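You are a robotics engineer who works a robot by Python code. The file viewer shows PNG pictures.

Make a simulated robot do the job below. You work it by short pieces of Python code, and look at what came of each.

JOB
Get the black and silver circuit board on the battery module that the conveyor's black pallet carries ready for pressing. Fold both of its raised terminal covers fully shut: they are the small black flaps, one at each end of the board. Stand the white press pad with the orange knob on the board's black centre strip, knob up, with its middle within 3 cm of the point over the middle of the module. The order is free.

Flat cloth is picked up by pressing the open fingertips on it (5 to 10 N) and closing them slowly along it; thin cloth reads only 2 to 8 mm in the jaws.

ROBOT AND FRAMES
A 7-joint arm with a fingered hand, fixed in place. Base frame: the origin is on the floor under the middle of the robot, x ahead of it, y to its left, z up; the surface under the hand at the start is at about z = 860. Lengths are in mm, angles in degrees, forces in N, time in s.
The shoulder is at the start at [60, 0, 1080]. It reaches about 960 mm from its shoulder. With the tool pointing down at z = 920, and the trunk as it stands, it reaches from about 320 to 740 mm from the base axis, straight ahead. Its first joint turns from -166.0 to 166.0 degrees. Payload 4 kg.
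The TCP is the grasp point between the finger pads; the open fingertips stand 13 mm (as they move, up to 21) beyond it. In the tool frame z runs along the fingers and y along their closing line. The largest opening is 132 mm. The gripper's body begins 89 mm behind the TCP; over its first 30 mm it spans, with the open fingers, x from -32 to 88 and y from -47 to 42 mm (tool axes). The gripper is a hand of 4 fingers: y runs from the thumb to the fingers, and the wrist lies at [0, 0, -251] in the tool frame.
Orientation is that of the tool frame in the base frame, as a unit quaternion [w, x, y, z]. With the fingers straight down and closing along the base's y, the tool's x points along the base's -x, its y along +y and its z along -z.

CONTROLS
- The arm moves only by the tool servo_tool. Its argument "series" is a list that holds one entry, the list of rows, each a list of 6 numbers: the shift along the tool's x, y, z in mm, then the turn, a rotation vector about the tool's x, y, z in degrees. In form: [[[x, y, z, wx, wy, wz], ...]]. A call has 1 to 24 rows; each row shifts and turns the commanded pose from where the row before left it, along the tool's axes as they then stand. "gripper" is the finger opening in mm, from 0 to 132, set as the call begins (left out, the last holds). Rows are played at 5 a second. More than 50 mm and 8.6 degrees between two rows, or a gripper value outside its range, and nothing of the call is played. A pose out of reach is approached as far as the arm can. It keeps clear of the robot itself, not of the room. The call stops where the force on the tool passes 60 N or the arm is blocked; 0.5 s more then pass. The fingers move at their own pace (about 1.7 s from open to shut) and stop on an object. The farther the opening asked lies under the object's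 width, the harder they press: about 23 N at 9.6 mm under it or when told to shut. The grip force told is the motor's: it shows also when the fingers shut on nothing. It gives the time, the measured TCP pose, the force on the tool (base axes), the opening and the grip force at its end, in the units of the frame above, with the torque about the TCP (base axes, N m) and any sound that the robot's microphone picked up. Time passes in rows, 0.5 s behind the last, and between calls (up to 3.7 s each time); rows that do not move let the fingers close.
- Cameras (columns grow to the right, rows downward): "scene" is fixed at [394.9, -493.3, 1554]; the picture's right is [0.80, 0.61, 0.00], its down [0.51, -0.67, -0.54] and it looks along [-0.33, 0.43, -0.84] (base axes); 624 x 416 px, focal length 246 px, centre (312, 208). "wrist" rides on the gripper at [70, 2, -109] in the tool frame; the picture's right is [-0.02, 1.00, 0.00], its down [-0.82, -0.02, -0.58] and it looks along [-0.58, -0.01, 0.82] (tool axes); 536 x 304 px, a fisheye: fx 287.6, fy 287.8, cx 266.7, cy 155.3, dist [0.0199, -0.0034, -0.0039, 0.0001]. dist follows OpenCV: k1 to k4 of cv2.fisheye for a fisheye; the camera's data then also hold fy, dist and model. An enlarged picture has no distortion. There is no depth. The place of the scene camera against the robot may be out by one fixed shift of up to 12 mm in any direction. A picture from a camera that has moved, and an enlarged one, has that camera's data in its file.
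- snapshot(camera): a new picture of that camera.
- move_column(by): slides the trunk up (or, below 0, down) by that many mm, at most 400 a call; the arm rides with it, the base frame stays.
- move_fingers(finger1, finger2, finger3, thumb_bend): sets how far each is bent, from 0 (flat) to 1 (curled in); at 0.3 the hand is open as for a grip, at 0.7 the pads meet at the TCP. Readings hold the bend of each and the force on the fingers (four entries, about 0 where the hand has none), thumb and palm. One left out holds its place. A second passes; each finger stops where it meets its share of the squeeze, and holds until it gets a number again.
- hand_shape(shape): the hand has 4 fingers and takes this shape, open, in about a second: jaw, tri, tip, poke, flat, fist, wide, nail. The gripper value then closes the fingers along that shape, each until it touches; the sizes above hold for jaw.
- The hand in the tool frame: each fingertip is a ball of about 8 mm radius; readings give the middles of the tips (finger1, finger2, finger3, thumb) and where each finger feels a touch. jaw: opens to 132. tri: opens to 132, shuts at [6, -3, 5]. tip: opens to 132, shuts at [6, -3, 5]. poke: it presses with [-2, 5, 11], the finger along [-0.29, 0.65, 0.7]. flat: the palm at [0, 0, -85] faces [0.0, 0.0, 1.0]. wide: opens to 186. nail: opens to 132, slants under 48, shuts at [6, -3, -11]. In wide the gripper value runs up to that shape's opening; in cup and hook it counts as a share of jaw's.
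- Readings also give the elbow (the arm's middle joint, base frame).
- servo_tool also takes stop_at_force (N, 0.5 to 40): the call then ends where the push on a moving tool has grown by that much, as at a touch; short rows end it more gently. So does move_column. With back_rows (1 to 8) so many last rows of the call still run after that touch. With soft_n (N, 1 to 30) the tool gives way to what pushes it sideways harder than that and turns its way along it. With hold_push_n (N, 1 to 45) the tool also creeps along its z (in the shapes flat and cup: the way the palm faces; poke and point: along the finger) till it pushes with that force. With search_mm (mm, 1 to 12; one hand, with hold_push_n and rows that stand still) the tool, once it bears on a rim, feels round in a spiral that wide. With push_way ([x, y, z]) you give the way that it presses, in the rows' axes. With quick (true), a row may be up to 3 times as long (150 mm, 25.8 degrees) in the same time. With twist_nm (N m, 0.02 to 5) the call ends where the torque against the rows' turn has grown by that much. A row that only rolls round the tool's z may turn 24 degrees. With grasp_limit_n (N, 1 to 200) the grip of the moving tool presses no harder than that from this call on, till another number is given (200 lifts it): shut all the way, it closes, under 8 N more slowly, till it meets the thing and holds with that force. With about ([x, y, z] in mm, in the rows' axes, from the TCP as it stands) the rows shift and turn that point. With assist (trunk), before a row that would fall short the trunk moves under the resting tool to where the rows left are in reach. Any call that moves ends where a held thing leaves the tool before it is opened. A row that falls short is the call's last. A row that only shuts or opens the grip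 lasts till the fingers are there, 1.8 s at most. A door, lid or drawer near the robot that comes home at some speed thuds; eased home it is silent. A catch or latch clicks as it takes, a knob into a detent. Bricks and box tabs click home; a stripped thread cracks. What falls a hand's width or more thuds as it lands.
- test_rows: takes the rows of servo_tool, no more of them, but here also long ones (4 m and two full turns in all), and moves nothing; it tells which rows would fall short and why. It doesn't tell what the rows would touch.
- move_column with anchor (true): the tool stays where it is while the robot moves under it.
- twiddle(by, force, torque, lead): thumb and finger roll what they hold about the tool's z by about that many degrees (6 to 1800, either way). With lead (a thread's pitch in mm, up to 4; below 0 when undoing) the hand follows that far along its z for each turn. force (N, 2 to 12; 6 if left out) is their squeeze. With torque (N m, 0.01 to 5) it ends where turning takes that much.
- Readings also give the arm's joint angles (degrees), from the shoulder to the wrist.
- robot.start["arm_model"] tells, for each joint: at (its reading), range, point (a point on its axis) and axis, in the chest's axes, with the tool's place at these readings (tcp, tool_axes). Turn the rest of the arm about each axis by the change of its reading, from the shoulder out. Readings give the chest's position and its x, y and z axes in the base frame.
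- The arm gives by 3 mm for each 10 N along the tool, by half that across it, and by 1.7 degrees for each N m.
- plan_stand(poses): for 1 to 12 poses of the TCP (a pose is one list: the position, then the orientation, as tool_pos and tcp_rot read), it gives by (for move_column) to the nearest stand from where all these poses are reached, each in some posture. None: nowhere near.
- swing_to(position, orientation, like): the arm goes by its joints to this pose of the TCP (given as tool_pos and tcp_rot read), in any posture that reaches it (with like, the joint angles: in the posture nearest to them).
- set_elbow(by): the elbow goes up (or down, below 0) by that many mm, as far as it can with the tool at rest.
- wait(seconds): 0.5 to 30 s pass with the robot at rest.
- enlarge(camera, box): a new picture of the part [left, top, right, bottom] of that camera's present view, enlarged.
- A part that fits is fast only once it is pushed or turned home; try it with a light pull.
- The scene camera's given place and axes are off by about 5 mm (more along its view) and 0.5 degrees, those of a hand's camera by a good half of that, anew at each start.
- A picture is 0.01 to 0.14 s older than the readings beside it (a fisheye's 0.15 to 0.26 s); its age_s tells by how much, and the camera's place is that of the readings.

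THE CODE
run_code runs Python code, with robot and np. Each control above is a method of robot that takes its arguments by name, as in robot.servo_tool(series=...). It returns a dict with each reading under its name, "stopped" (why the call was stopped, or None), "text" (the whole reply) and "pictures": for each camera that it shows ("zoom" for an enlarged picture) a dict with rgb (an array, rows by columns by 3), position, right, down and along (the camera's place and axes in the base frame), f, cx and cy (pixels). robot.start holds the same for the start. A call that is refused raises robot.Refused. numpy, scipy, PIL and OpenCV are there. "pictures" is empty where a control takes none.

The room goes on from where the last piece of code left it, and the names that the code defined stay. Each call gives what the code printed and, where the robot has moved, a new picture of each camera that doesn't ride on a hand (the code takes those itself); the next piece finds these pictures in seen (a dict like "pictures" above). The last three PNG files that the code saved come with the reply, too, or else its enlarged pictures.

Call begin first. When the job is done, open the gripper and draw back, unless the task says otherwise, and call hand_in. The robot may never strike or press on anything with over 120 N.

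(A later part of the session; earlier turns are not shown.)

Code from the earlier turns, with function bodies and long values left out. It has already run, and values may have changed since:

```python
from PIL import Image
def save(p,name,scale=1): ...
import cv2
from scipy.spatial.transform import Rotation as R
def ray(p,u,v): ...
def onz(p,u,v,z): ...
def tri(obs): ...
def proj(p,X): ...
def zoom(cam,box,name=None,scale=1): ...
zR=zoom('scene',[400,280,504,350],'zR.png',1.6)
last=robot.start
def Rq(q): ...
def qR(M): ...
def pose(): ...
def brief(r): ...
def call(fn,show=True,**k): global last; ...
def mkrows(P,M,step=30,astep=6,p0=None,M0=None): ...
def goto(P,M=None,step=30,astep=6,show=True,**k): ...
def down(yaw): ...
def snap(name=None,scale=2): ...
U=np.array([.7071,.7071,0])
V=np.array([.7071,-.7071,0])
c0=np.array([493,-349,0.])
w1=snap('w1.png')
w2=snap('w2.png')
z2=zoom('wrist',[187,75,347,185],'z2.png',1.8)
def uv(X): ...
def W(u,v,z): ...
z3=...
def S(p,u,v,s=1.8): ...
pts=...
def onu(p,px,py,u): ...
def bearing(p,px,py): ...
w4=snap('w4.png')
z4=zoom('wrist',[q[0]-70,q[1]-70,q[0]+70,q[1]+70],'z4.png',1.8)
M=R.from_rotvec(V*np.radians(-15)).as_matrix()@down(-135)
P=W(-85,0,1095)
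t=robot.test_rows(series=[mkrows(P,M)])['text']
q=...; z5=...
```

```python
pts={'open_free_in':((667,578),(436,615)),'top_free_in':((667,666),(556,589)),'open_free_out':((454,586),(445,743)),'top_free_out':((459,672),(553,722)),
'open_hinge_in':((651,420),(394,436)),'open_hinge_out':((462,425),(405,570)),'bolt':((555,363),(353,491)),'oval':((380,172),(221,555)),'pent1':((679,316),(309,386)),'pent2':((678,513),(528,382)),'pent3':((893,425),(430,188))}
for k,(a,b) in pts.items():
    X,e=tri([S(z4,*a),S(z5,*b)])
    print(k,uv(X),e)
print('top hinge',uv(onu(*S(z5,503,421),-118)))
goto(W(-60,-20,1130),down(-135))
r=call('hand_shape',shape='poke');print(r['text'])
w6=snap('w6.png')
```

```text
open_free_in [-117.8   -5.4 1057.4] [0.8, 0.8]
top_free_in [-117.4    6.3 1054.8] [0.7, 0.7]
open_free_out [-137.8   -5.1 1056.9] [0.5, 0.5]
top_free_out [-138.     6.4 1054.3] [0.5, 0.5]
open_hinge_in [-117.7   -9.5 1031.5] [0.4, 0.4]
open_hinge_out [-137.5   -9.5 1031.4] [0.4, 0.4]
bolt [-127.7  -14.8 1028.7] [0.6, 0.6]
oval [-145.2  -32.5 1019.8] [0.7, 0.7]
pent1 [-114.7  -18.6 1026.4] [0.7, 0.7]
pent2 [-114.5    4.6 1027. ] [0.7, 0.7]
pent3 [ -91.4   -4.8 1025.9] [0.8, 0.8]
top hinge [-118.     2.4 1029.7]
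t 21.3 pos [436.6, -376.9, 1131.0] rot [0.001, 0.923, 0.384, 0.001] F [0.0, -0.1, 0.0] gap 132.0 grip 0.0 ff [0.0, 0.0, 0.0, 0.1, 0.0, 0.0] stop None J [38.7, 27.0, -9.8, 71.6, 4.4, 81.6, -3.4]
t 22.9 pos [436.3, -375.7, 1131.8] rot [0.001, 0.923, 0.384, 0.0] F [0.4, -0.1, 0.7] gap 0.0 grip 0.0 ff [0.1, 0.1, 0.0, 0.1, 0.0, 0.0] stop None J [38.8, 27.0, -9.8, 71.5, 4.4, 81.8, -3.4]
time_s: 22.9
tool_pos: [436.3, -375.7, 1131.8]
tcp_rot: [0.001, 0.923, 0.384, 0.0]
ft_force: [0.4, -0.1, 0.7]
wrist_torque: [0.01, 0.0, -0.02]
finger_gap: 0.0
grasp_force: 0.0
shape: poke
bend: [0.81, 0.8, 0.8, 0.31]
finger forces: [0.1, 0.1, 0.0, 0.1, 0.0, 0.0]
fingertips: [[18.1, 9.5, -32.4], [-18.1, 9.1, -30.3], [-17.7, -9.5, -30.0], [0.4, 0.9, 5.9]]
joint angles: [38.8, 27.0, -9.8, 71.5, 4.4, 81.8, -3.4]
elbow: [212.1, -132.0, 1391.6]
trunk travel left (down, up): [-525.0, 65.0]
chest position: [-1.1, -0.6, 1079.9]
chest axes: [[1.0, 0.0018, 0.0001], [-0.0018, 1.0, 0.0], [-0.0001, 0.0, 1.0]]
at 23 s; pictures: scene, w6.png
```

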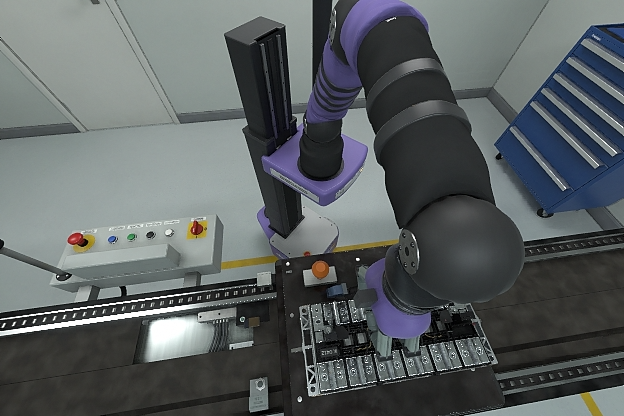

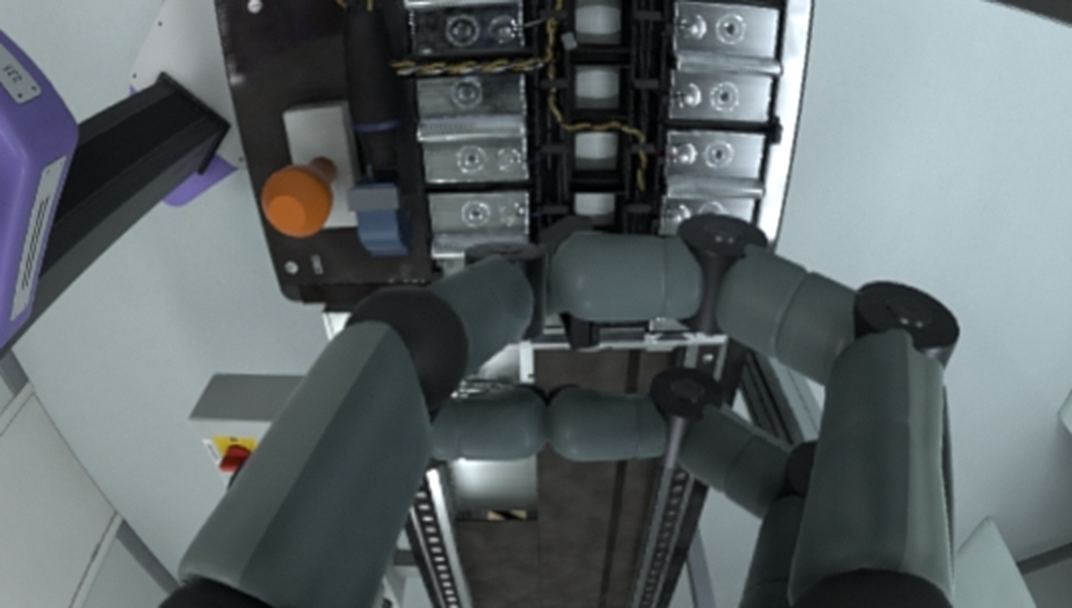

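```python
TIP=np.array([0.4,0.9,5.9])
def tipnow():
    p,M=pose();return p+M@np.array(last['fingertips'][3])
def tipgo(T,M,**k): return goto(np.array(T)-M@TIP,M,**k)
Mp=down(0)
tipgo(W(131.5,24,1110),Mp)
tipgo(W(131.5,24,1070),Mp,step=15)
call('wait',seconds=0.5)
print(uv(tipnow()))
w7=snap('w7.png')
s7=zoom('scene',[410,275,514,345],'s7.png',1.6)
```

```text
t 28.2 pos [602.9, -276.0, 1114.8] rot [-0.002, 0.001, 1.0, 0.002] F [0.0, 0.7, -0.2] gap 0.0 grip 0.0 ff [0.0, 0.0, 0.0, 0.1, 0.1, 0.0] stop None J [33.8, 44.1, 17.3, 45.7, -11.9, 91.9, -111.3]
t 29.9 pos [602.3, -275.2, 1075.8] rot [0.0, -0.001, 1.0, 0.001] F [-0.4, 0.8, -0.4] gap 0.0 grip 0.1 ff [0.1, 0.0, 0.0, 0.0, 0.0, 0.0] stop None J [34.9, 42.9, 17.4, 54.7, -11.7, 83.8, -110.9]
t 30.4 pos [602.9, -273.7, 1076.7] rot [-0.001, -0.003, 1.0, 0.002] F [1.2, 0.8, -0.1] gap 0.0 grip 0.1 ff [0.0, 0.1, 0.0, 0.0, 0.0, 0.1] stop None J [34.8, 42.9, 17.5, 54.8, -11.7, 83.8, -110.8]
[ 130.6   25.2 1071.7]
at 30 s; pictures: scene, w7.png, s7.png
```

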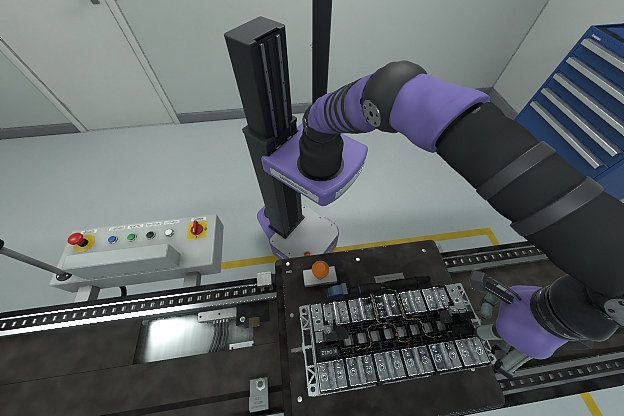

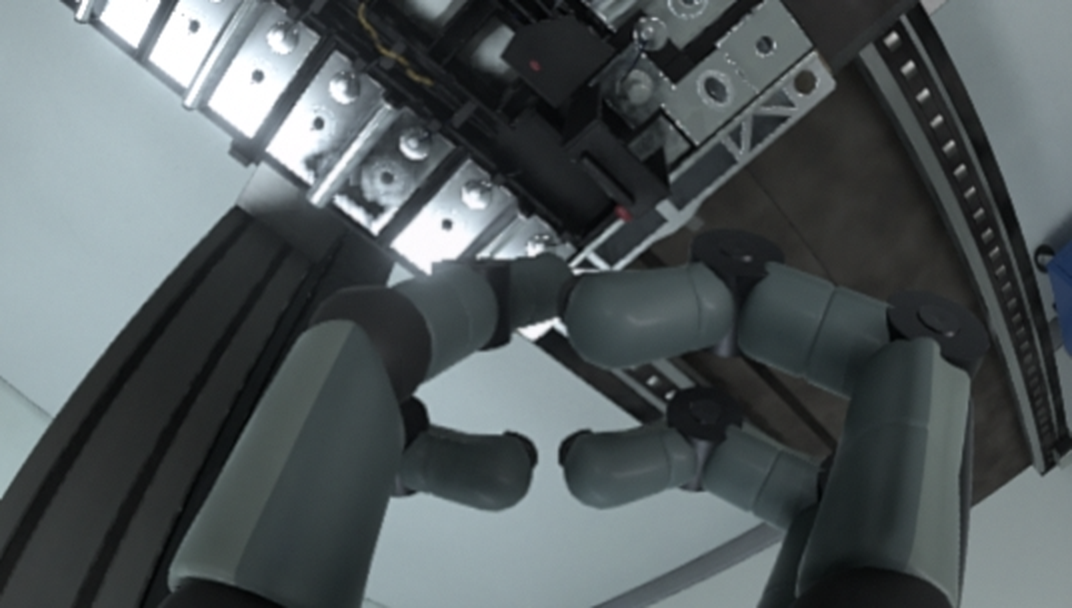

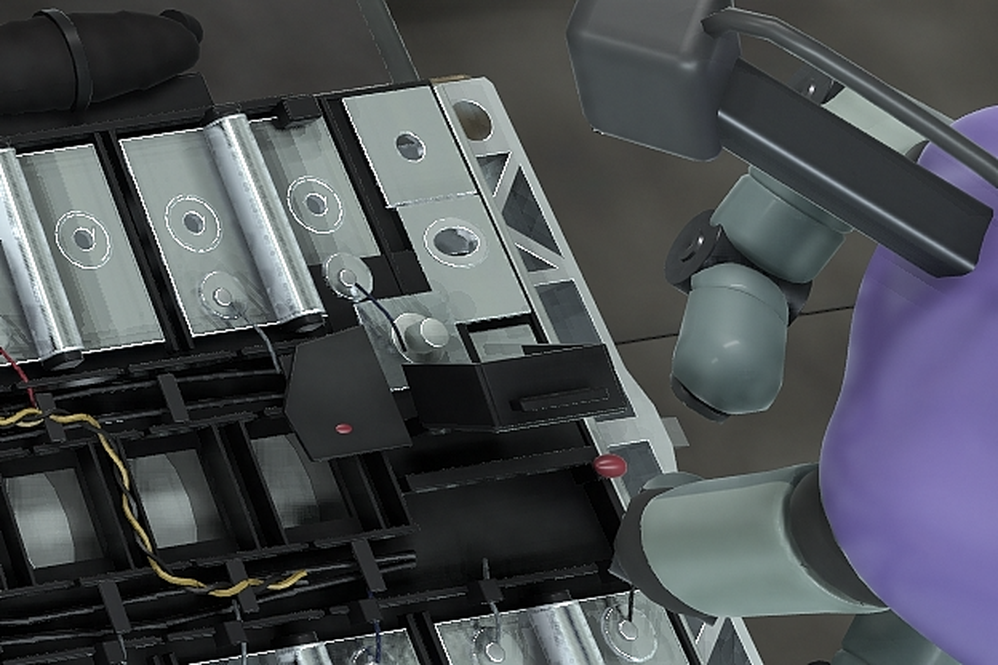

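```python
def tippath(Ts,M,step=5,**k):
    p,M0=pose();rows=[]
    for T in Ts:
        P=np.array(T)-M@TIP
        rows+=mkrows(P,M,step,6,p,M0);p,M0=P,M
    assert len(rows)<=24,len(rows)
    r=call('servo_tool',series=[rows],**k);print('tip',uv(tipnow()));return r
def arc(u,H,th,r=18,n=8):
    t=np.radians(th);return W(u,H[0]-r*np.cos(t)+n*np.sin(t),H[1]+r*np.sin(t)+n*np.cos(t))
HR=(2,1028.3)
r=tippath([W(131.5,22,1046)],Mp,stop_at_force=4)
if not r['stopped']:
    r=tippath([arc(131.5,HR,t) for t in (99,90,80,70,60,50)],Mp,step=4,stop_at_force=6)
print(r['text'])
call('wait',seconds=0.5)
w8=snap('w8.png')
s8=zoom('scene',[410,275,514,345],'s8.png',1.6)
```

```text
t 32.7 pos [603.7, -275.9, 1049.8] rot [0.003, 0.002, 1.0, -0.001] F [-0.1, -0.3, 0.4] gap 0.0 grip 0.0 ff [0.0, 0.0, 0.0, 0.0, 0.0, 0.0] stop None J [35.3, 43.0, 17.1, 59.0, -11.9, 79.1, -110.1]
tip [ 129.6   27.4 1044.8]
t 35.6 pos [582.4, -251.8, 1053.0] rot [-0.004, 0.003, 1.0, 0.0] F [0.1, 0.0, -0.5] gap 0.0 grip 0.0 ff [0.1, 0.0, 0.0, 0.0, 0.0, 0.1] stop None J [35.5, 37.8, 17.5, 67.9, -11.2, 76.2, -108.4]
tip [ 131.6   -4.8 1048. ]
time_s: 35.6
tool_pos: [582.4, -251.8, 1053.0]
tcp_rot: [-0.004, 0.003, 1.0, 0.0]
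ft_force: [0.1, 0.0, -0.5]
wrist_torque: [0.02, 0.02, 0.01]
finger_gap: 0.0
grasp_force: 0.0
shape: poke
bend: [0.81, 0.81, 0.81, 0.31]
finger forces: [0.1, 0.0, 0.0, 0.0, 0.0, 0.1]
fingertips: [[18.2, 10.9, -33.4], [-17.5, 10.5, -33.3], [-18.7, -10.7, -33.0], [-0.3, -0.8, 5.0]]
joint angles: [35.5, 37.8, 17.5, 67.9, -11.2, 76.2, -108.4]
elbow: [272.6, -137.9, 1352.7]
joints allow a turn about the tool's z of: [310.0, -70.0]
trunk travel left (down, up): [-525.0, 65.0]
chest position: [0.6, 0.3, 1081.4]
chest axes: [[1.0, -0.0002, -0.0002], [0.0002, 1.0, 0.0], [0.0002, 0.0, 1.0]]
t 36.1 pos [583.2, -252.2, 1054.9] rot [-0.004, 0.004, 1.0, -0.001] F [-0.1, 0.4, 0.0] gap 0.0 grip 0.0 ff [0.0, 0.1, 0.0, 0.0, 0.0, 0.1] stop None J [35.5, 37.8, 17.5, 67.8, -11.2, 76.3, -108.4]
at 36 s; pictures: scene, w8.png, s8.png
```

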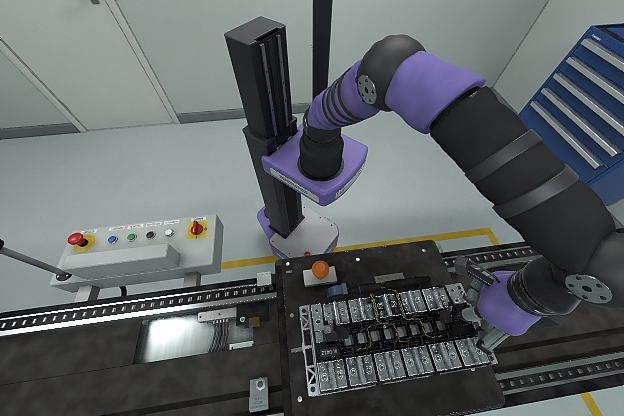

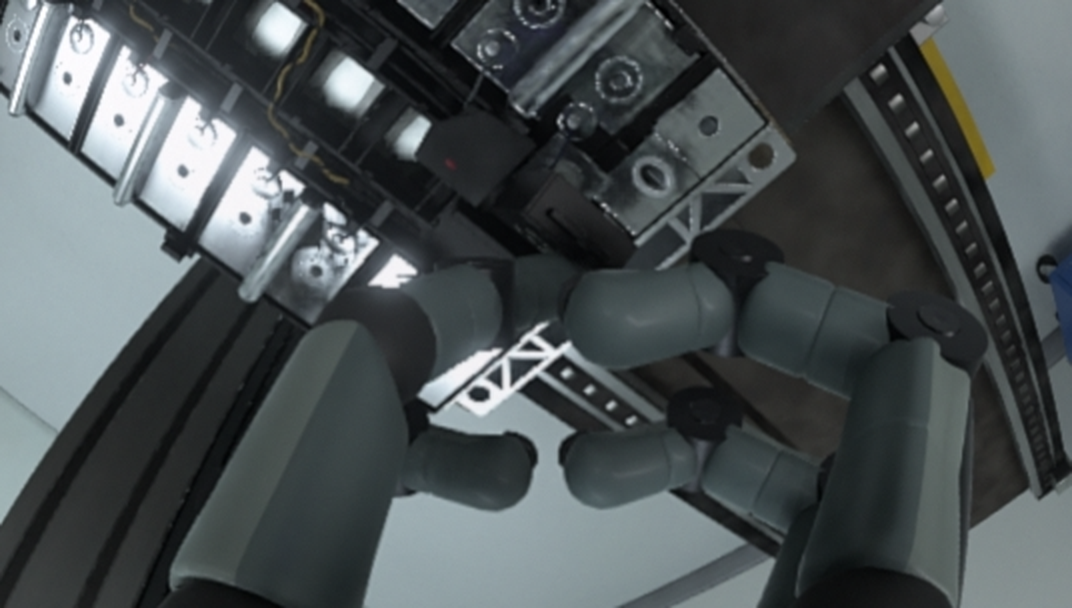

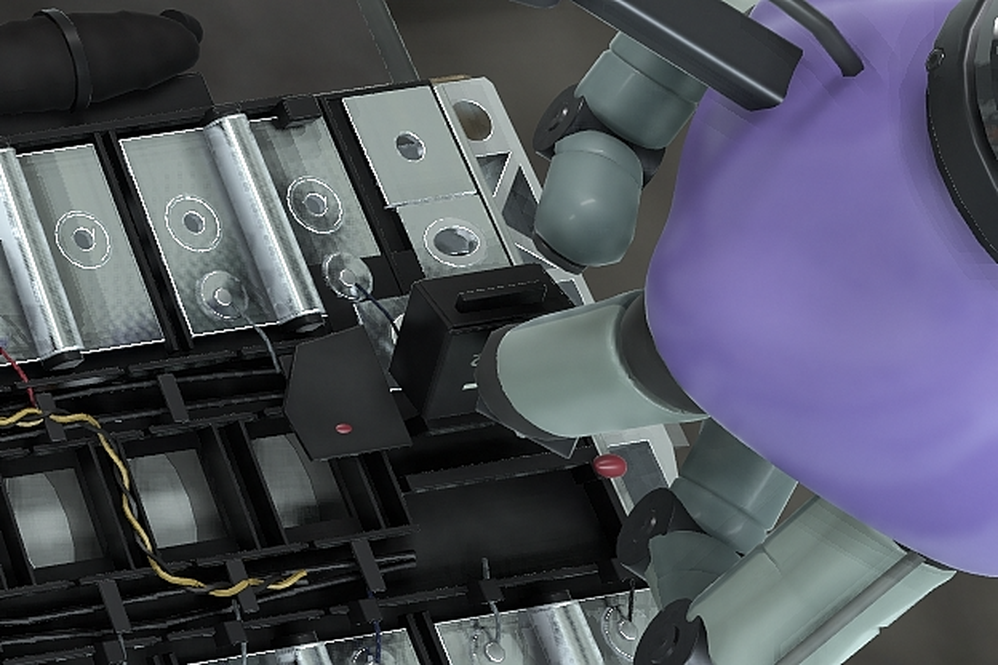

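```python
TIP=np.array(last['fingertips'][3])
r=tippath([arc(131.5,HR,t) for t in (40,30,20)],Mp,step=3,stop_at_force=6)
print(r['text'])
if not r['stopped']:
    r=tippath([W(131.5,-15,1039),W(131.5,-16,1031)],Mp,step=1.5,stop_at_force=6)
    print(r['text'])
call('wait',seconds=0.5)
print(uv(tipnow()))
w9=snap('w9.png')
s9=zoom('scene',[410,275,514,345],'s9.png',1.6)
```

```text
t 37.8 pos [576.2, -246.4, 1048.6] rot [0.001, -0.003, 1.0, 0.001] F [-0.4, -0.6, -0.4] gap 0.0 grip 0.2 ff [0.1, 0.0, 0.0, 0.0, 0.2, 0.1] stop None J [36.1, 36.6, 17.9, 71.4, -10.8, 73.7, -108.8]
tip [ 131.   -12.9 1043.6]
time_s: 37.8
tool_pos: [576.2, -246.4, 1048.6]
tcp_rot: [0.001, -0.003, 1.0, 0.001]
ft_force: [-0.4, -0.6, -0.4]
wrist_torque: [-0.03, 0.01, 0.01]
finger_gap: 0.0
grasp_force: 0.2
shape: poke
bend: [0.81, 0.81, 0.81, 0.31]
finger forces: [0.1, 0.0, 0.0, 0.0, 0.2, 0.1]
fingertips: [[18.2, 10.9, -33.4], [-17.5, 10.5, -33.3], [-18.7, -10.7, -33.0], [-0.3, -0.8, 5.0]]
joint angles: [36.1, 36.6, 17.9, 71.4, -10.8, 73.7, -108.8]
elbow: [266.6, -136.2, 1357.2]
joints allow a turn about the tool's z of: [310.0, -80.0]
trunk travel left (down, up): [-525.0, 65.0]
chest position: [-1.0, -0.7, 1080.1]
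chest axes: [[1.0, 0.0002, -0.0002], [-0.0002, 1.0, 0.0], [0.0002, 0.0, 1.0]]
t 40.3 pos [574.0, -244.5, 1037.1] rot [0.002, -0.002, 1.0, -0.001] F [0.2, 0.2, 2.4] gap 0.0 grip 0.1 ff [0.1, 0.1, 0.1, 0.0, 2.4, 0.0] stop stopped in row 10: the force on the tool changed by as much as was asked; the commanded pose now lies on the row's line, as far along as the tool got J [36.0, 36.2, 17.8, 73.7, -11.1, 71.5, -108.2]
    touch: [-, -, -, [2.7, 1.3, 14.5]]
    heard: click
tip [ 131.   -18.  1032.3]
time_s: 40.3
tool_pos: [574.0, -244.5, 1037.1]
tcp_rot: [0.002, -0.002, 1.0, -0.001]
ft_force: [0.2, 0.2, 2.4]
wrist_torque: [0.0, -0.01, -0.02]
finger_gap: 0.0
grasp_force: 0.1
shape: poke
bend: [0.81, 0.81, 0.81, 0.31]
finger forces: [0.1, 0.1, 0.1, 0.0, 2.4, 0.0]
fingertips: [[18.2, 10.9, -33.4], [-17.5, 10.5, -33.3], [-18.7, -10.7, -33.0], [1.1, 0.9, 4.8]]
touch: [-, -, -, [2.7, 1.3, 14.5]]
joint angles: [36.0, 36.2, 17.8, 73.7, -11.1, 71.5, -108.2]
elbow: [267.4, -136.6, 1358.9]
joints allow a turn about the tool's z of: [320.0, -80.0]
trunk travel left (down, up): [-525.0, 65.0]
chest position: [-1.0, -0.7, 1080.1]
chest axes: [[1.0, -0.0002, -0.0001], [0.0002, 1.0, -0.0001], [0.0001, 0.0001, 1.0]]
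heard: click
stopped in row 10: the force on the tool changed by as much as was asked; the commanded pose now lies on the row's line, as far along as the tool got
t 40.8 pos [575.9, -245.7, 1037.9] rot [0.002, -0.002, 1.0, -0.001] F [0.7, -0.1, 2.8] gap 0.0 grip 0.1 ff [0.0, 0.0, 0.0, 0.0, 2.5, 0.0] stop None J [36.0, 36.1, 17.8, 73.6, -11.1, 71.6, -108.2]
    touch: [-, -, -, [2.5, -0.7, 16.0]]
[ 132.   -14.8 1031.4]
at 41 s; pictures: scene, w9.png, s9.png
```

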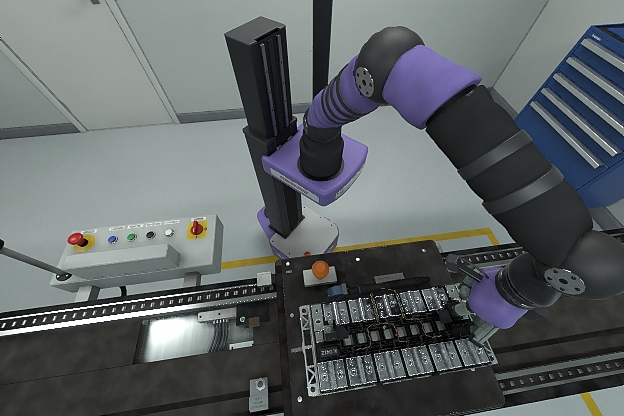

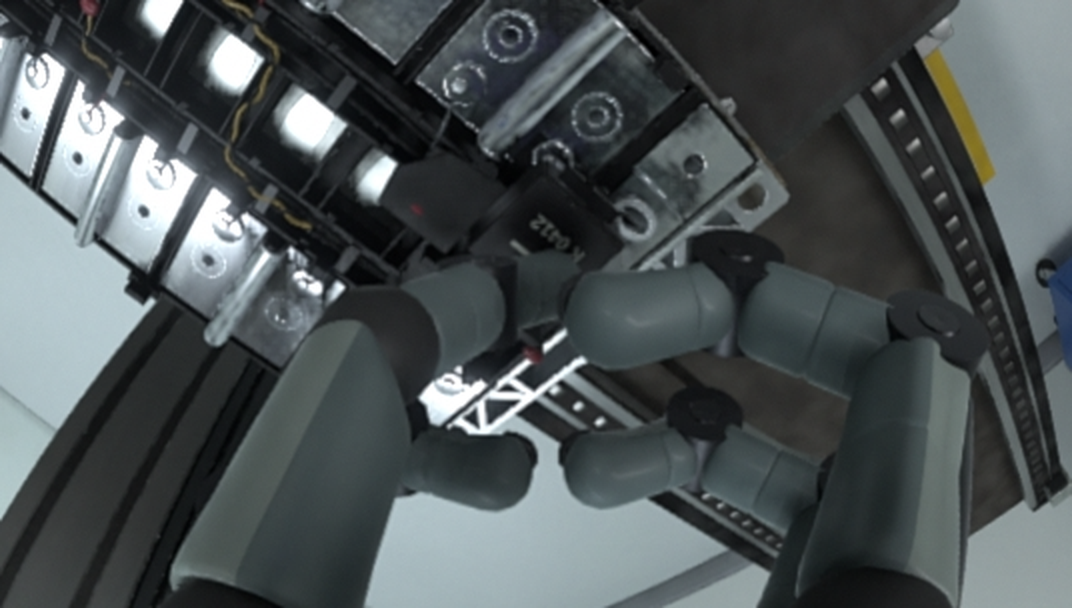

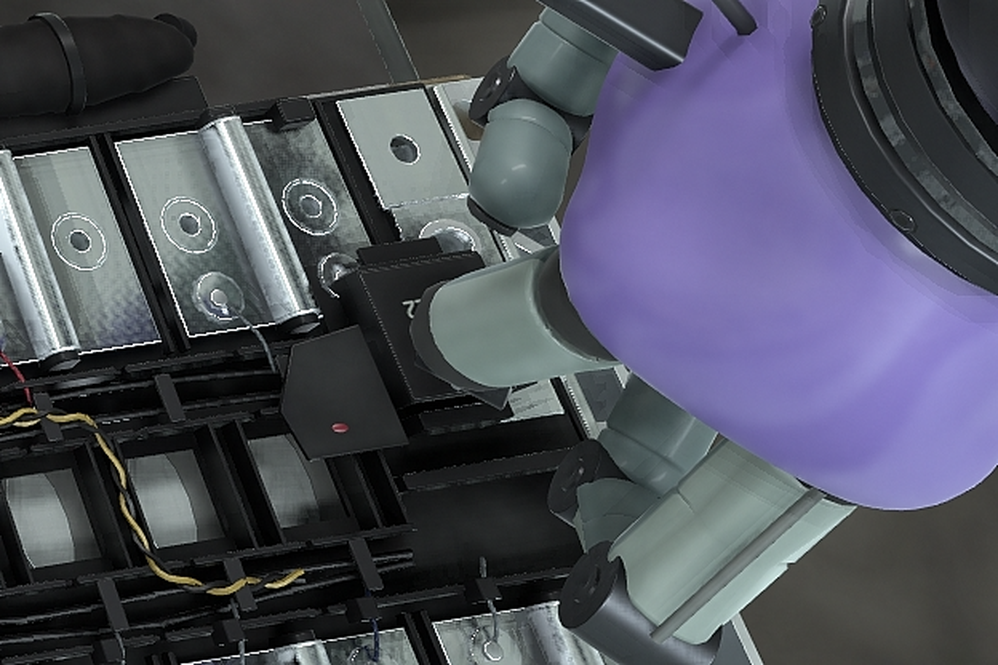

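```python
r=tippath([W(131.5,-15,1045),W(131.5,-15,1075)],Mp,step=5)
print(r['text'])
goto(W(125,-40,1110),down(-45))
call('wait',seconds=0.5)
w10=snap()
z10=zoom('wrist',[187,75,347,185],'z10.png',1.8)
s10=zoom('scene',[400,280,504,350],'s10.png',1.6)
```

```text
t 42.9 pos [574.0, -242.9, 1079.8] rot [0.0, 0.002, 1.0, 0.0] F [0.3, -1.0, -0.1] gap 0.0 grip 0.1 ff [0.0, 0.0, 0.1, 0.1, 0.1, 0.1] stop None J [35.7, 34.9, 18.0, 68.5, -10.3, 78.2, -108.4]
tip [ 132.6  -17.  1074.7]
time_s: 42.9
tool_pos: [574.0, -242.9, 1079.8]
tcp_rot: [0.0, 0.002, 1.0, 0.0]
ft_force: [0.3, -1.0, -0.1]
wrist_torque: [-0.01, 0.02, 0.01]
finger_gap: 0.0
grasp_force: 0.1
shape: poke
bend: [0.81, 0.81, 0.81, 0.31]
finger forces: [0.0, 0.0, 0.1, 0.1, 0.1, 0.1]
fingertips: [[18.2, 10.9, -33.4], [-17.5, 10.5, -33.3], [-18.7, -10.7, -33.0], [-0.8, -0.3, 5.1]]
joint angles: [35.7, 34.9, 18.0, 68.5, -10.3, 78.2, -108.4]
elbow: [262.3, -133.2, 1364.9]
joints allow a turn about the tool's z of: [310.0, -70.0]
trunk travel left (down, up): [-525.0, 65.0]
chest position: [-0.6, -0.4, 1079.3]
chest axes: [[1.0, 0.0004, -0.0001], [-0.0004, 1.0, 0.0], [0.0001, 0.0, 1.0]]
t 45.1 pos [553.4, -231.8, 1108.3] rot [-0.002, 0.384, 0.923, 0.002] F [-0.3, 0.2, 0.8] gap 0.0 grip 0.0 ff [0.0, 0.0, 0.0, 0.1, 0.0, 0.0] stop None J [31.0, 29.7, 9.1, 70.9, -4.4, 80.0, -67.1]
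t 45.6 pos [553.0, -232.6, 1110.5] rot [-0.002, 0.384, 0.923, 0.002] F [1.1, -0.3, 0.8] gap 0.0 grip 0.1 ff [0.0, 0.0, 0.0, 0.0, 0.0, 0.1] stop None J [31.0, 29.7, 9.2, 70.7, -4.4, 80.1, -67.2]
at 46 s; pictures: scene, z10.png, s10.png
```

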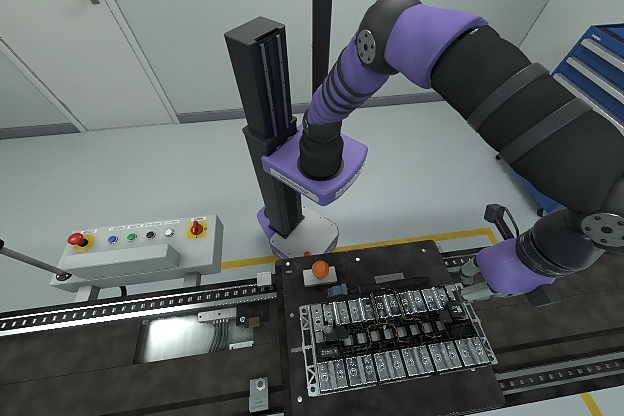

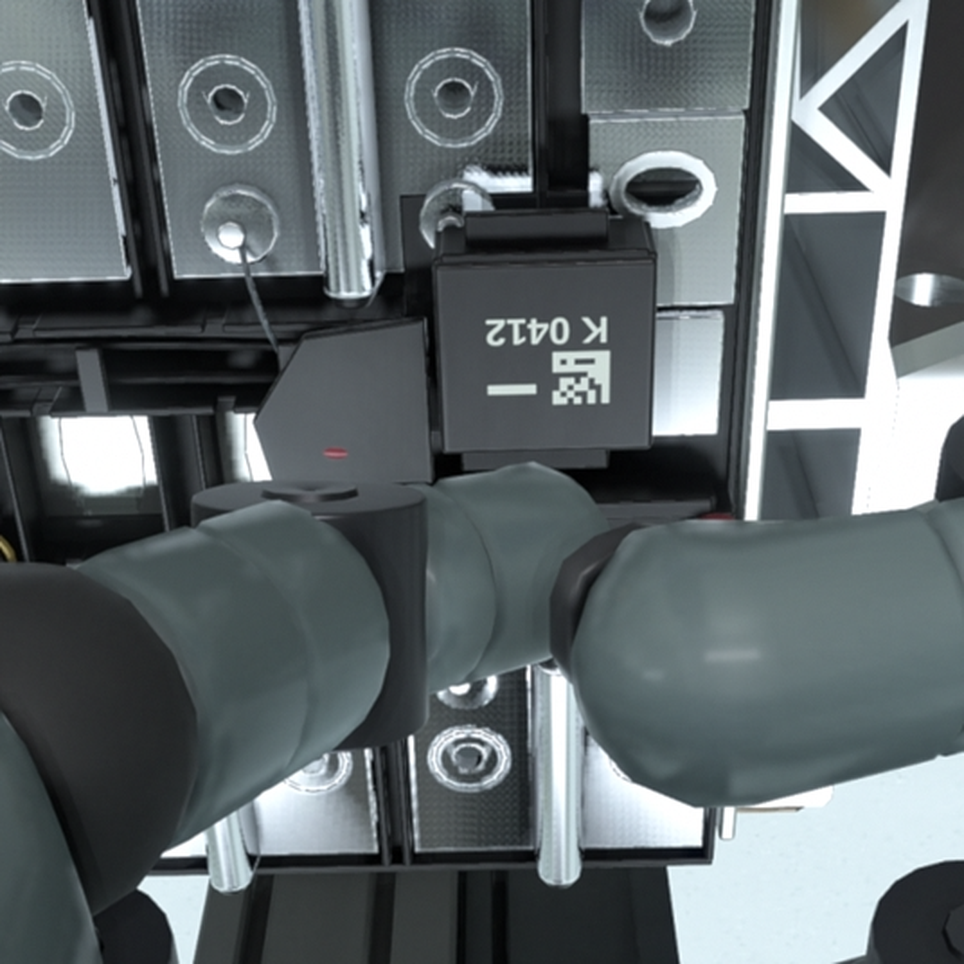

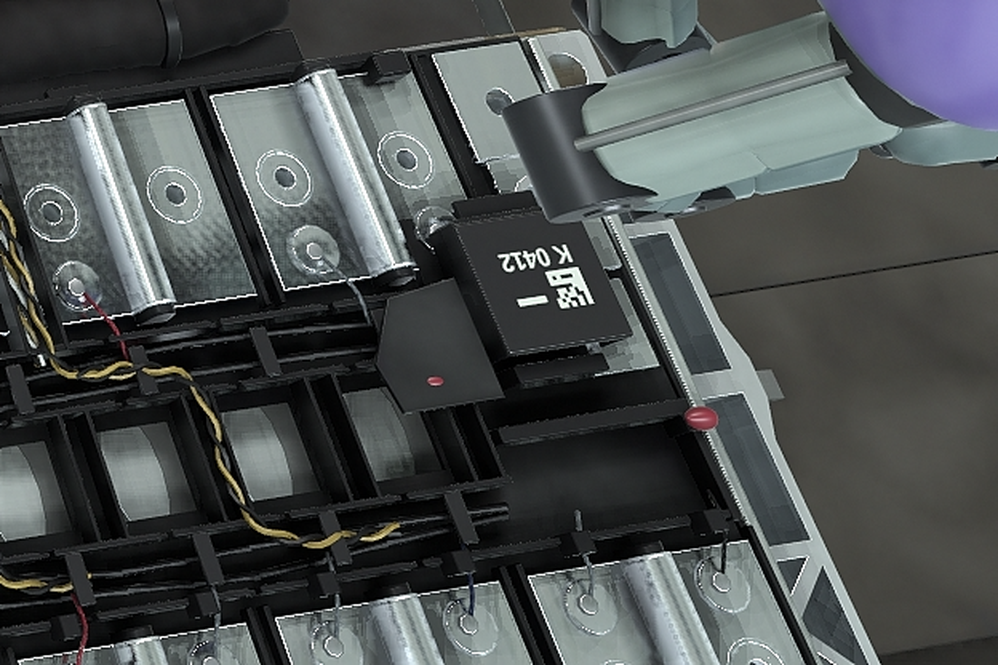

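```python
call('hand_shape',shape='jaw')
M=R.from_rotvec(V*np.radians(-20)).as_matrix()@down(-135)
goto(W(190,-10,1110),M)
goto(W(190,-10,1075),M)
call('wait',seconds=0.5)
w11=snap('w11.png')
q=proj(w11,W(140,-10,1020));print(q)
z11=zoom('wrist',[q[0]-50,q[1]-50,q[0]+50,q[1]+50],'z11.png',1.8)
```

```text
t 46.5 pos [553.6, -232.6, 1110.1] rot [-0.002, 0.383, 0.924, 0.002] F [0.4, -0.3, 0.0] gap 130.7 grip 0.1 ff [0.1, 0.0, 0.0, 0.0, 0.0, 0.0] stop None J [31.0, 29.7, 9.2, 70.7, -4.4, 80.1, -67.2]
t 50.6 pos [619.9, -208.5, 1110.0] rot [0.07, 0.909, 0.378, -0.161] F [-0.2, 0.2, 0.5] gap 130.7 grip 0.0 ff [0.0, 0.1, 0.1, 0.1, 0.0, 0.1] stop None J [9.1, 50.8, -12.8, 35.7, -8.4, 102.9, 25.5]
t 51.6 pos [619.4, -204.9, 1075.5] rot [0.066, 0.91, 0.375, -0.162] F [0.0, 0.6, -0.6] gap 130.7 grip 0.1 ff [0.0, 0.1, 0.0, 0.1, 0.0, 0.0] stop None J [8.5, 50.4, -12.7, 42.5, -8.0, 97.3, 27.4]
t 52.1 pos [621.7, -207.3, 1075.4] rot [0.065, 0.911, 0.374, -0.161] F [0.5, -0.5, 0.0] gap 130.7 grip 0.0 ff [0.1, 0.0, 0.1, 0.0, 0.0, 0.0] stop None J [8.7, 50.7, -12.7, 42.1, -7.9, 97.5, 27.3]
[267.61182856 123.74568616]
at 52 s; pictures: scene, w11.png, z11.png
```

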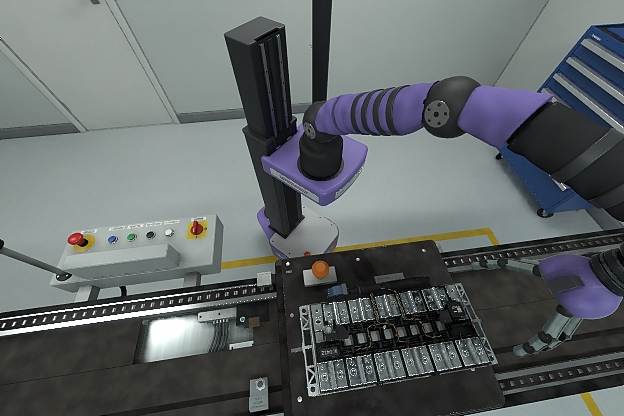

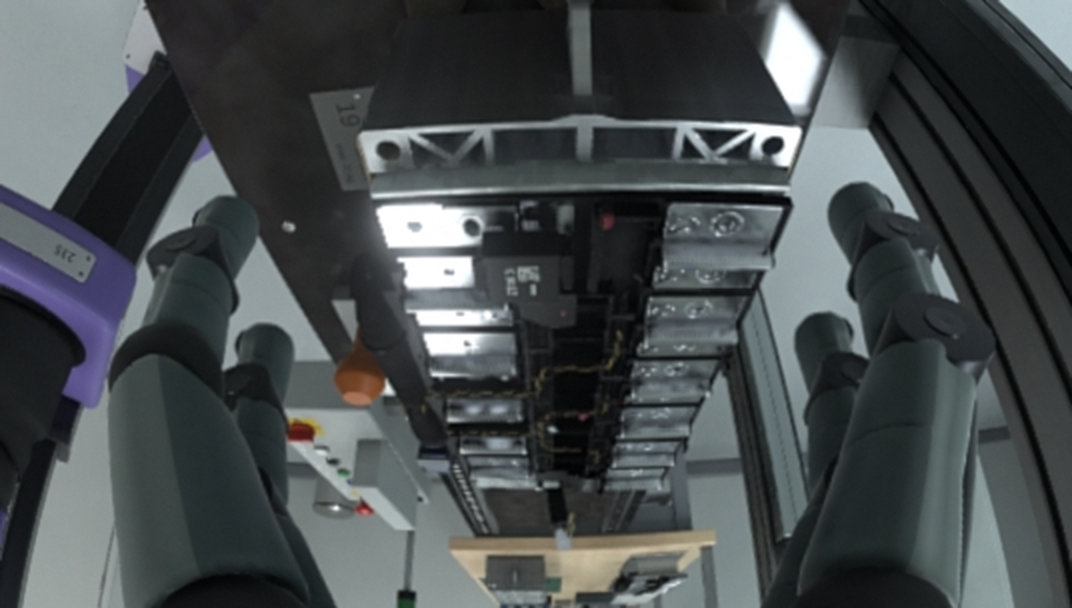

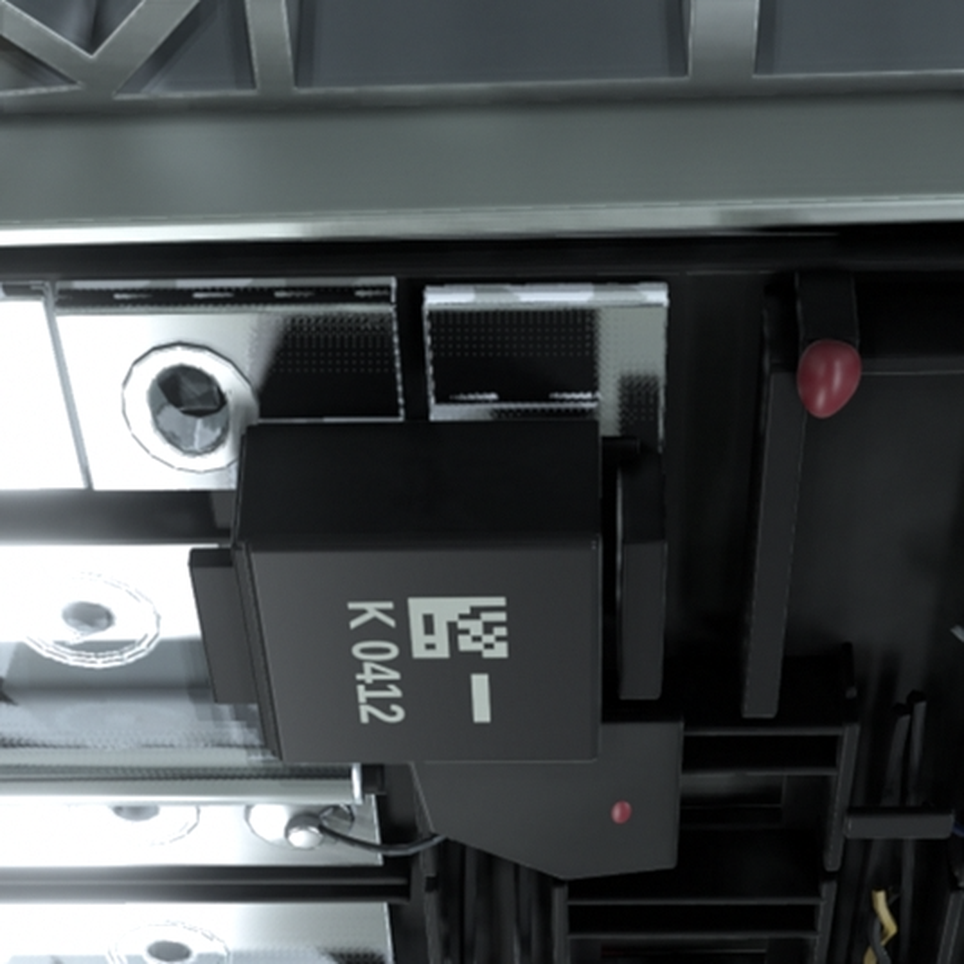

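```python
pts={'free_out':((655,263),(247,545)),'hinge_out':((650,448),(598,543)),'free_in':((439,266),(281,762)),'hinge_in':((444,451),(598,758)),'oval':((664,188),(189,407)),'reddot':((336,453),(621,811))}
for k,(a,b) in pts.items():
    X,e=tri([S(z10,*a),S(z11,*b)]);print(k,uv(X),e)
```

```text
free_out [ 145.6  -28.1 1027.8] [0.9, 0.9]
hinge_out [ 145.8   -2.8 1028.5] [0.9, 0.9]
free_in [ 119.1  -28.3 1028.1] [1.1, 1.1]
hinge_in [ 118.8   -2.8 1028.2] [1.1, 1.1]
oval [ 147.5  -32.9 1015.8] [1.1, 1.1]
reddot [ 1.0410e+02 -4.0000e-01  1.0235e+03] [1.0, 1.0]
at 52 s; pictures: none, as the robot has not moved
```

```python
goto(W(170,-10,1125),M)
goto(W(0,-10,1125),down(-60))
call('hand_shape',shape='poke')
TIP=np.array([-0.3,-0.8,5.0])
P=W(-127.7,24,1110)-Mp@TIP
print(robot.test_rows(series=[mkrows(P,Mp)])['text'])
tipgo(W(-127.7,24,1110),Mp)
tipgo(W(-127.7,24,1072),Mp,step=15)
call('wait',seconds=0.5)
print(uv(tipnow()),last['fingertips'])
w12=snap('w12.png')
q=proj(w12,W(-127.7,0,1040));print(q)
z12=zoom('wrist',[q[0]-70,max(0,q[1]-70),q[0]+70,q[1]+70])
im=cv2.resize(z12['rgb'].astype(np.uint8),None,fx=1.8,fy=1.8,interpolation=cv2.INTER_CUBIC)
for X in [(-117.8,-5.4,1057.4),(-117.4,6.3,1054.8),(-137.8,-5.1,1056.9),(-138,6.4,1054.3),(-127.7,-14.8,1028.7)]:
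    cv2.circle(im,tuple(int(x) for x in (proj(z12,W(*X))+.5)*1.8),4,(255,0,0),-1)
Image.fromarray(im).save('z12.png')
```

```text
t 53.0 pos [606.4, -221.5, 1124.7] rot [0.067, 0.909, 0.379, -0.161] F [0.3, -0.2, -0.4] gap 130.7 grip 0.1 ff [0.0, 0.0, 0.0, 0.0, 0.1, 0.0] stop None J [10.5, 48.5, -13.1, 37.6, -8.6, 103.1, 23.4]
t 56.1 pos [486.5, -340.8, 1125.5] rot [0.0, 0.499, 0.867, 0.005] F [0.3, -0.1, 0.2] gap 130.7 grip 0.1 ff [0.0, 0.0, 0.0, 0.0, 0.0, 0.0] stop None J [41.0, 29.2, 3.4, 68.7, -1.2, 82.2, -68.0]
t 57.7 pos [486.5, -340.5, 1125.3] rot [0.0, 0.5, 0.866, 0.004] F [-0.2, 0.4, 0.0] gap 0.0 grip 0.0 ff [0.0, 0.1, 0.1, 0.1, 0.1, 0.0] stop None J [40.9, 29.2, 3.4, 68.7, -1.2, 82.2, -67.8]
every row is in reach
fingertips at the last pose, as now bent (base frame): [[400.0, -447.0, 1147.0], [436.0, -447.0, 1146.0], [436.0, -465.0, 1146.0], [417.0, -453.0, 1109.0]]
t 60.3 pos [416.2, -457.0, 1114.9] rot [-0.003, -0.002, 1.0, -0.001] F [0.1, -0.2, 0.1] gap 0.0 grip 0.0 ff [0.1, 0.0, 0.0, 0.0, 0.0, 0.0] stop None J [58.4, 36.5, 12.8, 58.8, -7.9, 85.6, -137.6]
t 61.3 pos [421.0, -455.3, 1078.0] rot [0.003, 0.004, 1.0, -0.002] F [0.2, -0.1, -0.4] gap 0.0 grip 0.0 ff [0.0, 0.0, 0.1, 0.0, 0.0, 0.0] stop None J [58.7, 36.6, 12.7, 65.1, -7.6, 78.7, -136.4]
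t 61.8 pos [421.2, -455.7, 1078.3] rot [0.003, 0.003, 1.0, -0.002] F [0.3, 1.1, 0.6] gap 0.0 grip 0.0 ff [0.1, 0.0, 0.0, 0.0, 0.0, 0.0] stop None J [58.7, 36.6, 12.7, 65.1, -7.6, 78.7, -136.5]
[-127.3   24.5 1072.5] [[17.9, 11.5, -33.4], [-18.1, 10.4, -32.8], [-17.6, -10.7, -33.6], [0.9, -0.6, 5.8]]
[297.00360395  72.77316024]
at 62 s; pictures: scene, w12.png, z12.png
```

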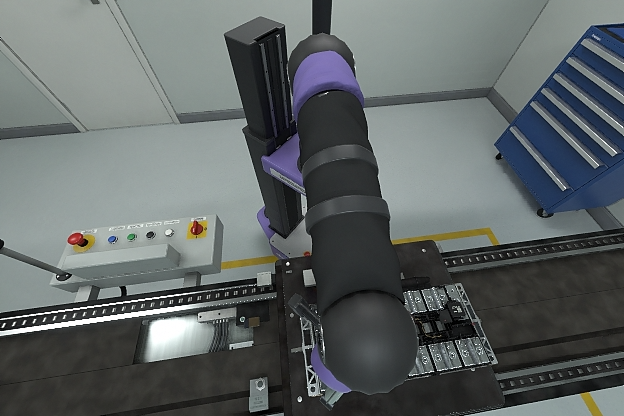

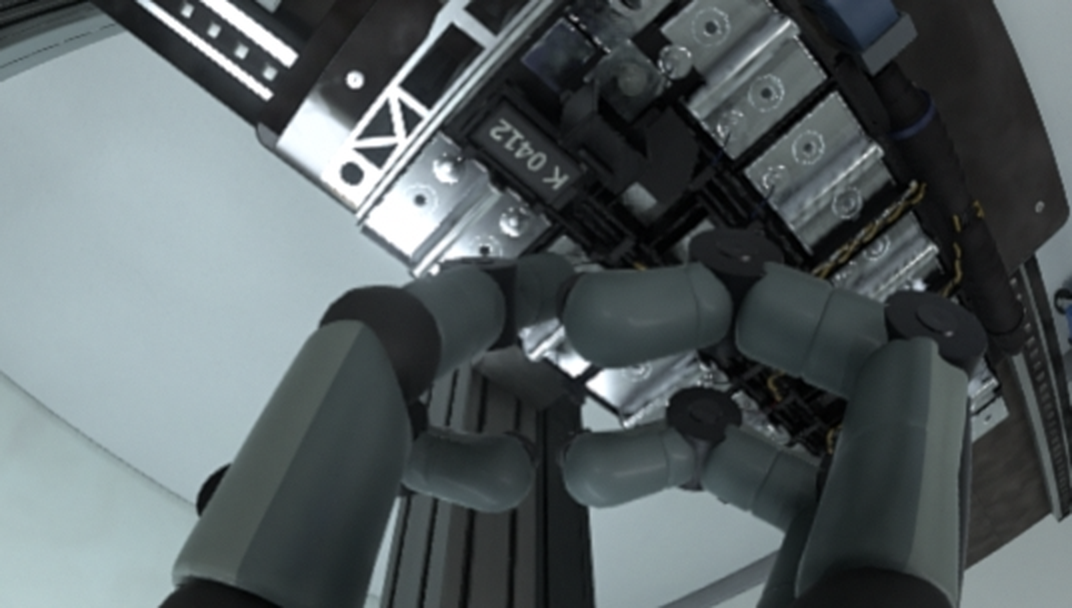

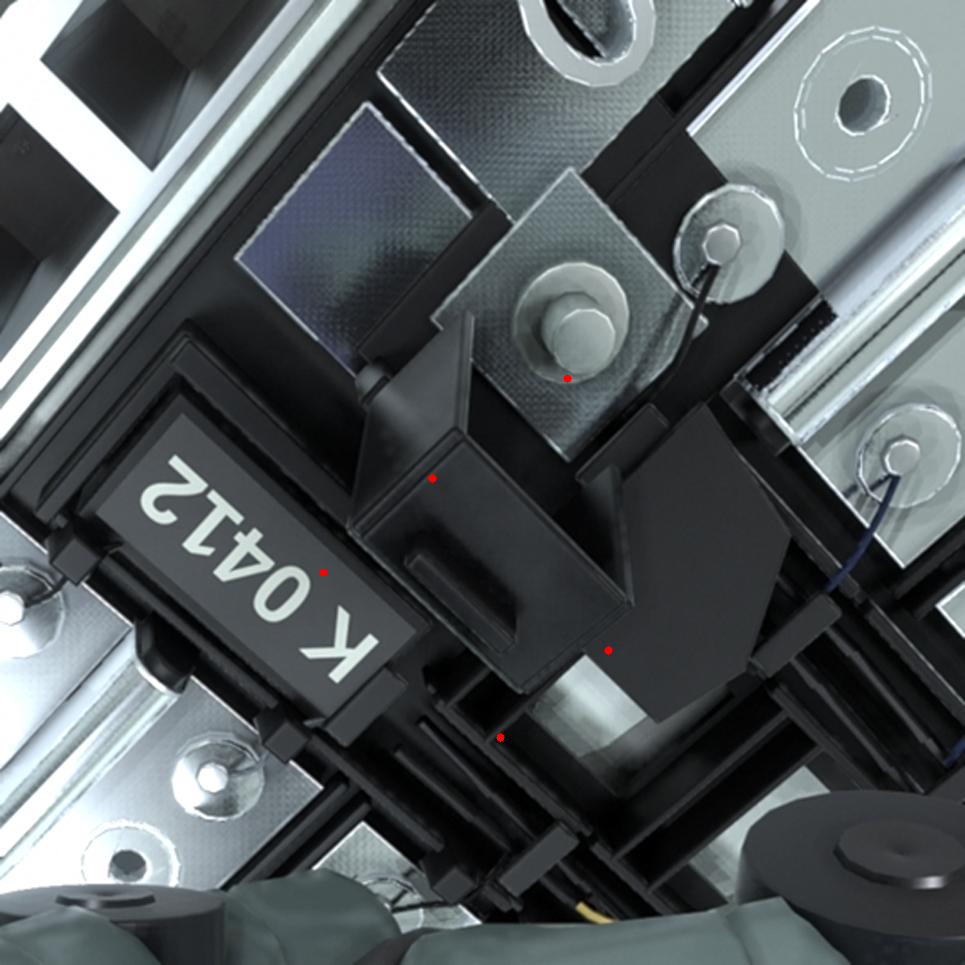

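```python
TIP=np.array(last['fingertips'][3])
HL=(2,1028.5);uL=-127.5
r=tippath([W(uL,22,1046)],Mp,stop_at_force=4)
if not r['stopped']:
    r=tippath([arc(uL,HL,t) for t in (99,90,80,70,60,50,40,30,20)],Mp,step=4,stop_at_force=5)
call('wait',seconds=0.5)
print(uv(tipnow()))
w13=snap('w13.png')
z13=zoom('wrist',[215,50,355,190],'z13.png',1.8)
```

```text
t 64.1 pos [418.4, -453.4, 1049.7] rot [0.0, 0.001, 1.0, 0.003] F [0.2, -0.2, -0.3] gap 0.0 grip 0.1 ff [0.0, 0.0, 0.0, 0.1, 0.1, 0.1] stop None J [59.1, 37.0, 12.7, 69.1, -7.8, 74.8, -136.7]
tip [-127.6   20.8 1043.9]
t 67.6 pos [394.9, -428.7, 1049.1] rot [-0.001, -0.002, 1.0, -0.001] F [0.5, 0.2, 0.3] gap 0.0 grip 0.2 ff [0.0, 0.0, 0.0, 0.1, 0.1, 0.1] stop None J [60.3, 31.3, 12.9, 79.2, -7.3, 70.3, -136.9]
tip [-126.5  -13.6 1044.5]
t 68.1 pos [394.9, -428.7, 1049.0] rot [-0.001, -0.002, 1.0, -0.001] F [-0.4, -0.2, -0.1] gap 0.0 grip 0.0 ff [0.0, 0.1, 0.1, 0.0, 0.1, 0.0] stop None J [60.3, 31.3, 12.9, 79.2, -7.3, 70.3, -136.9]
[-126.5  -13.6 1044.4]
at 68 s; pictures: scene, w13.png, z13.png
```

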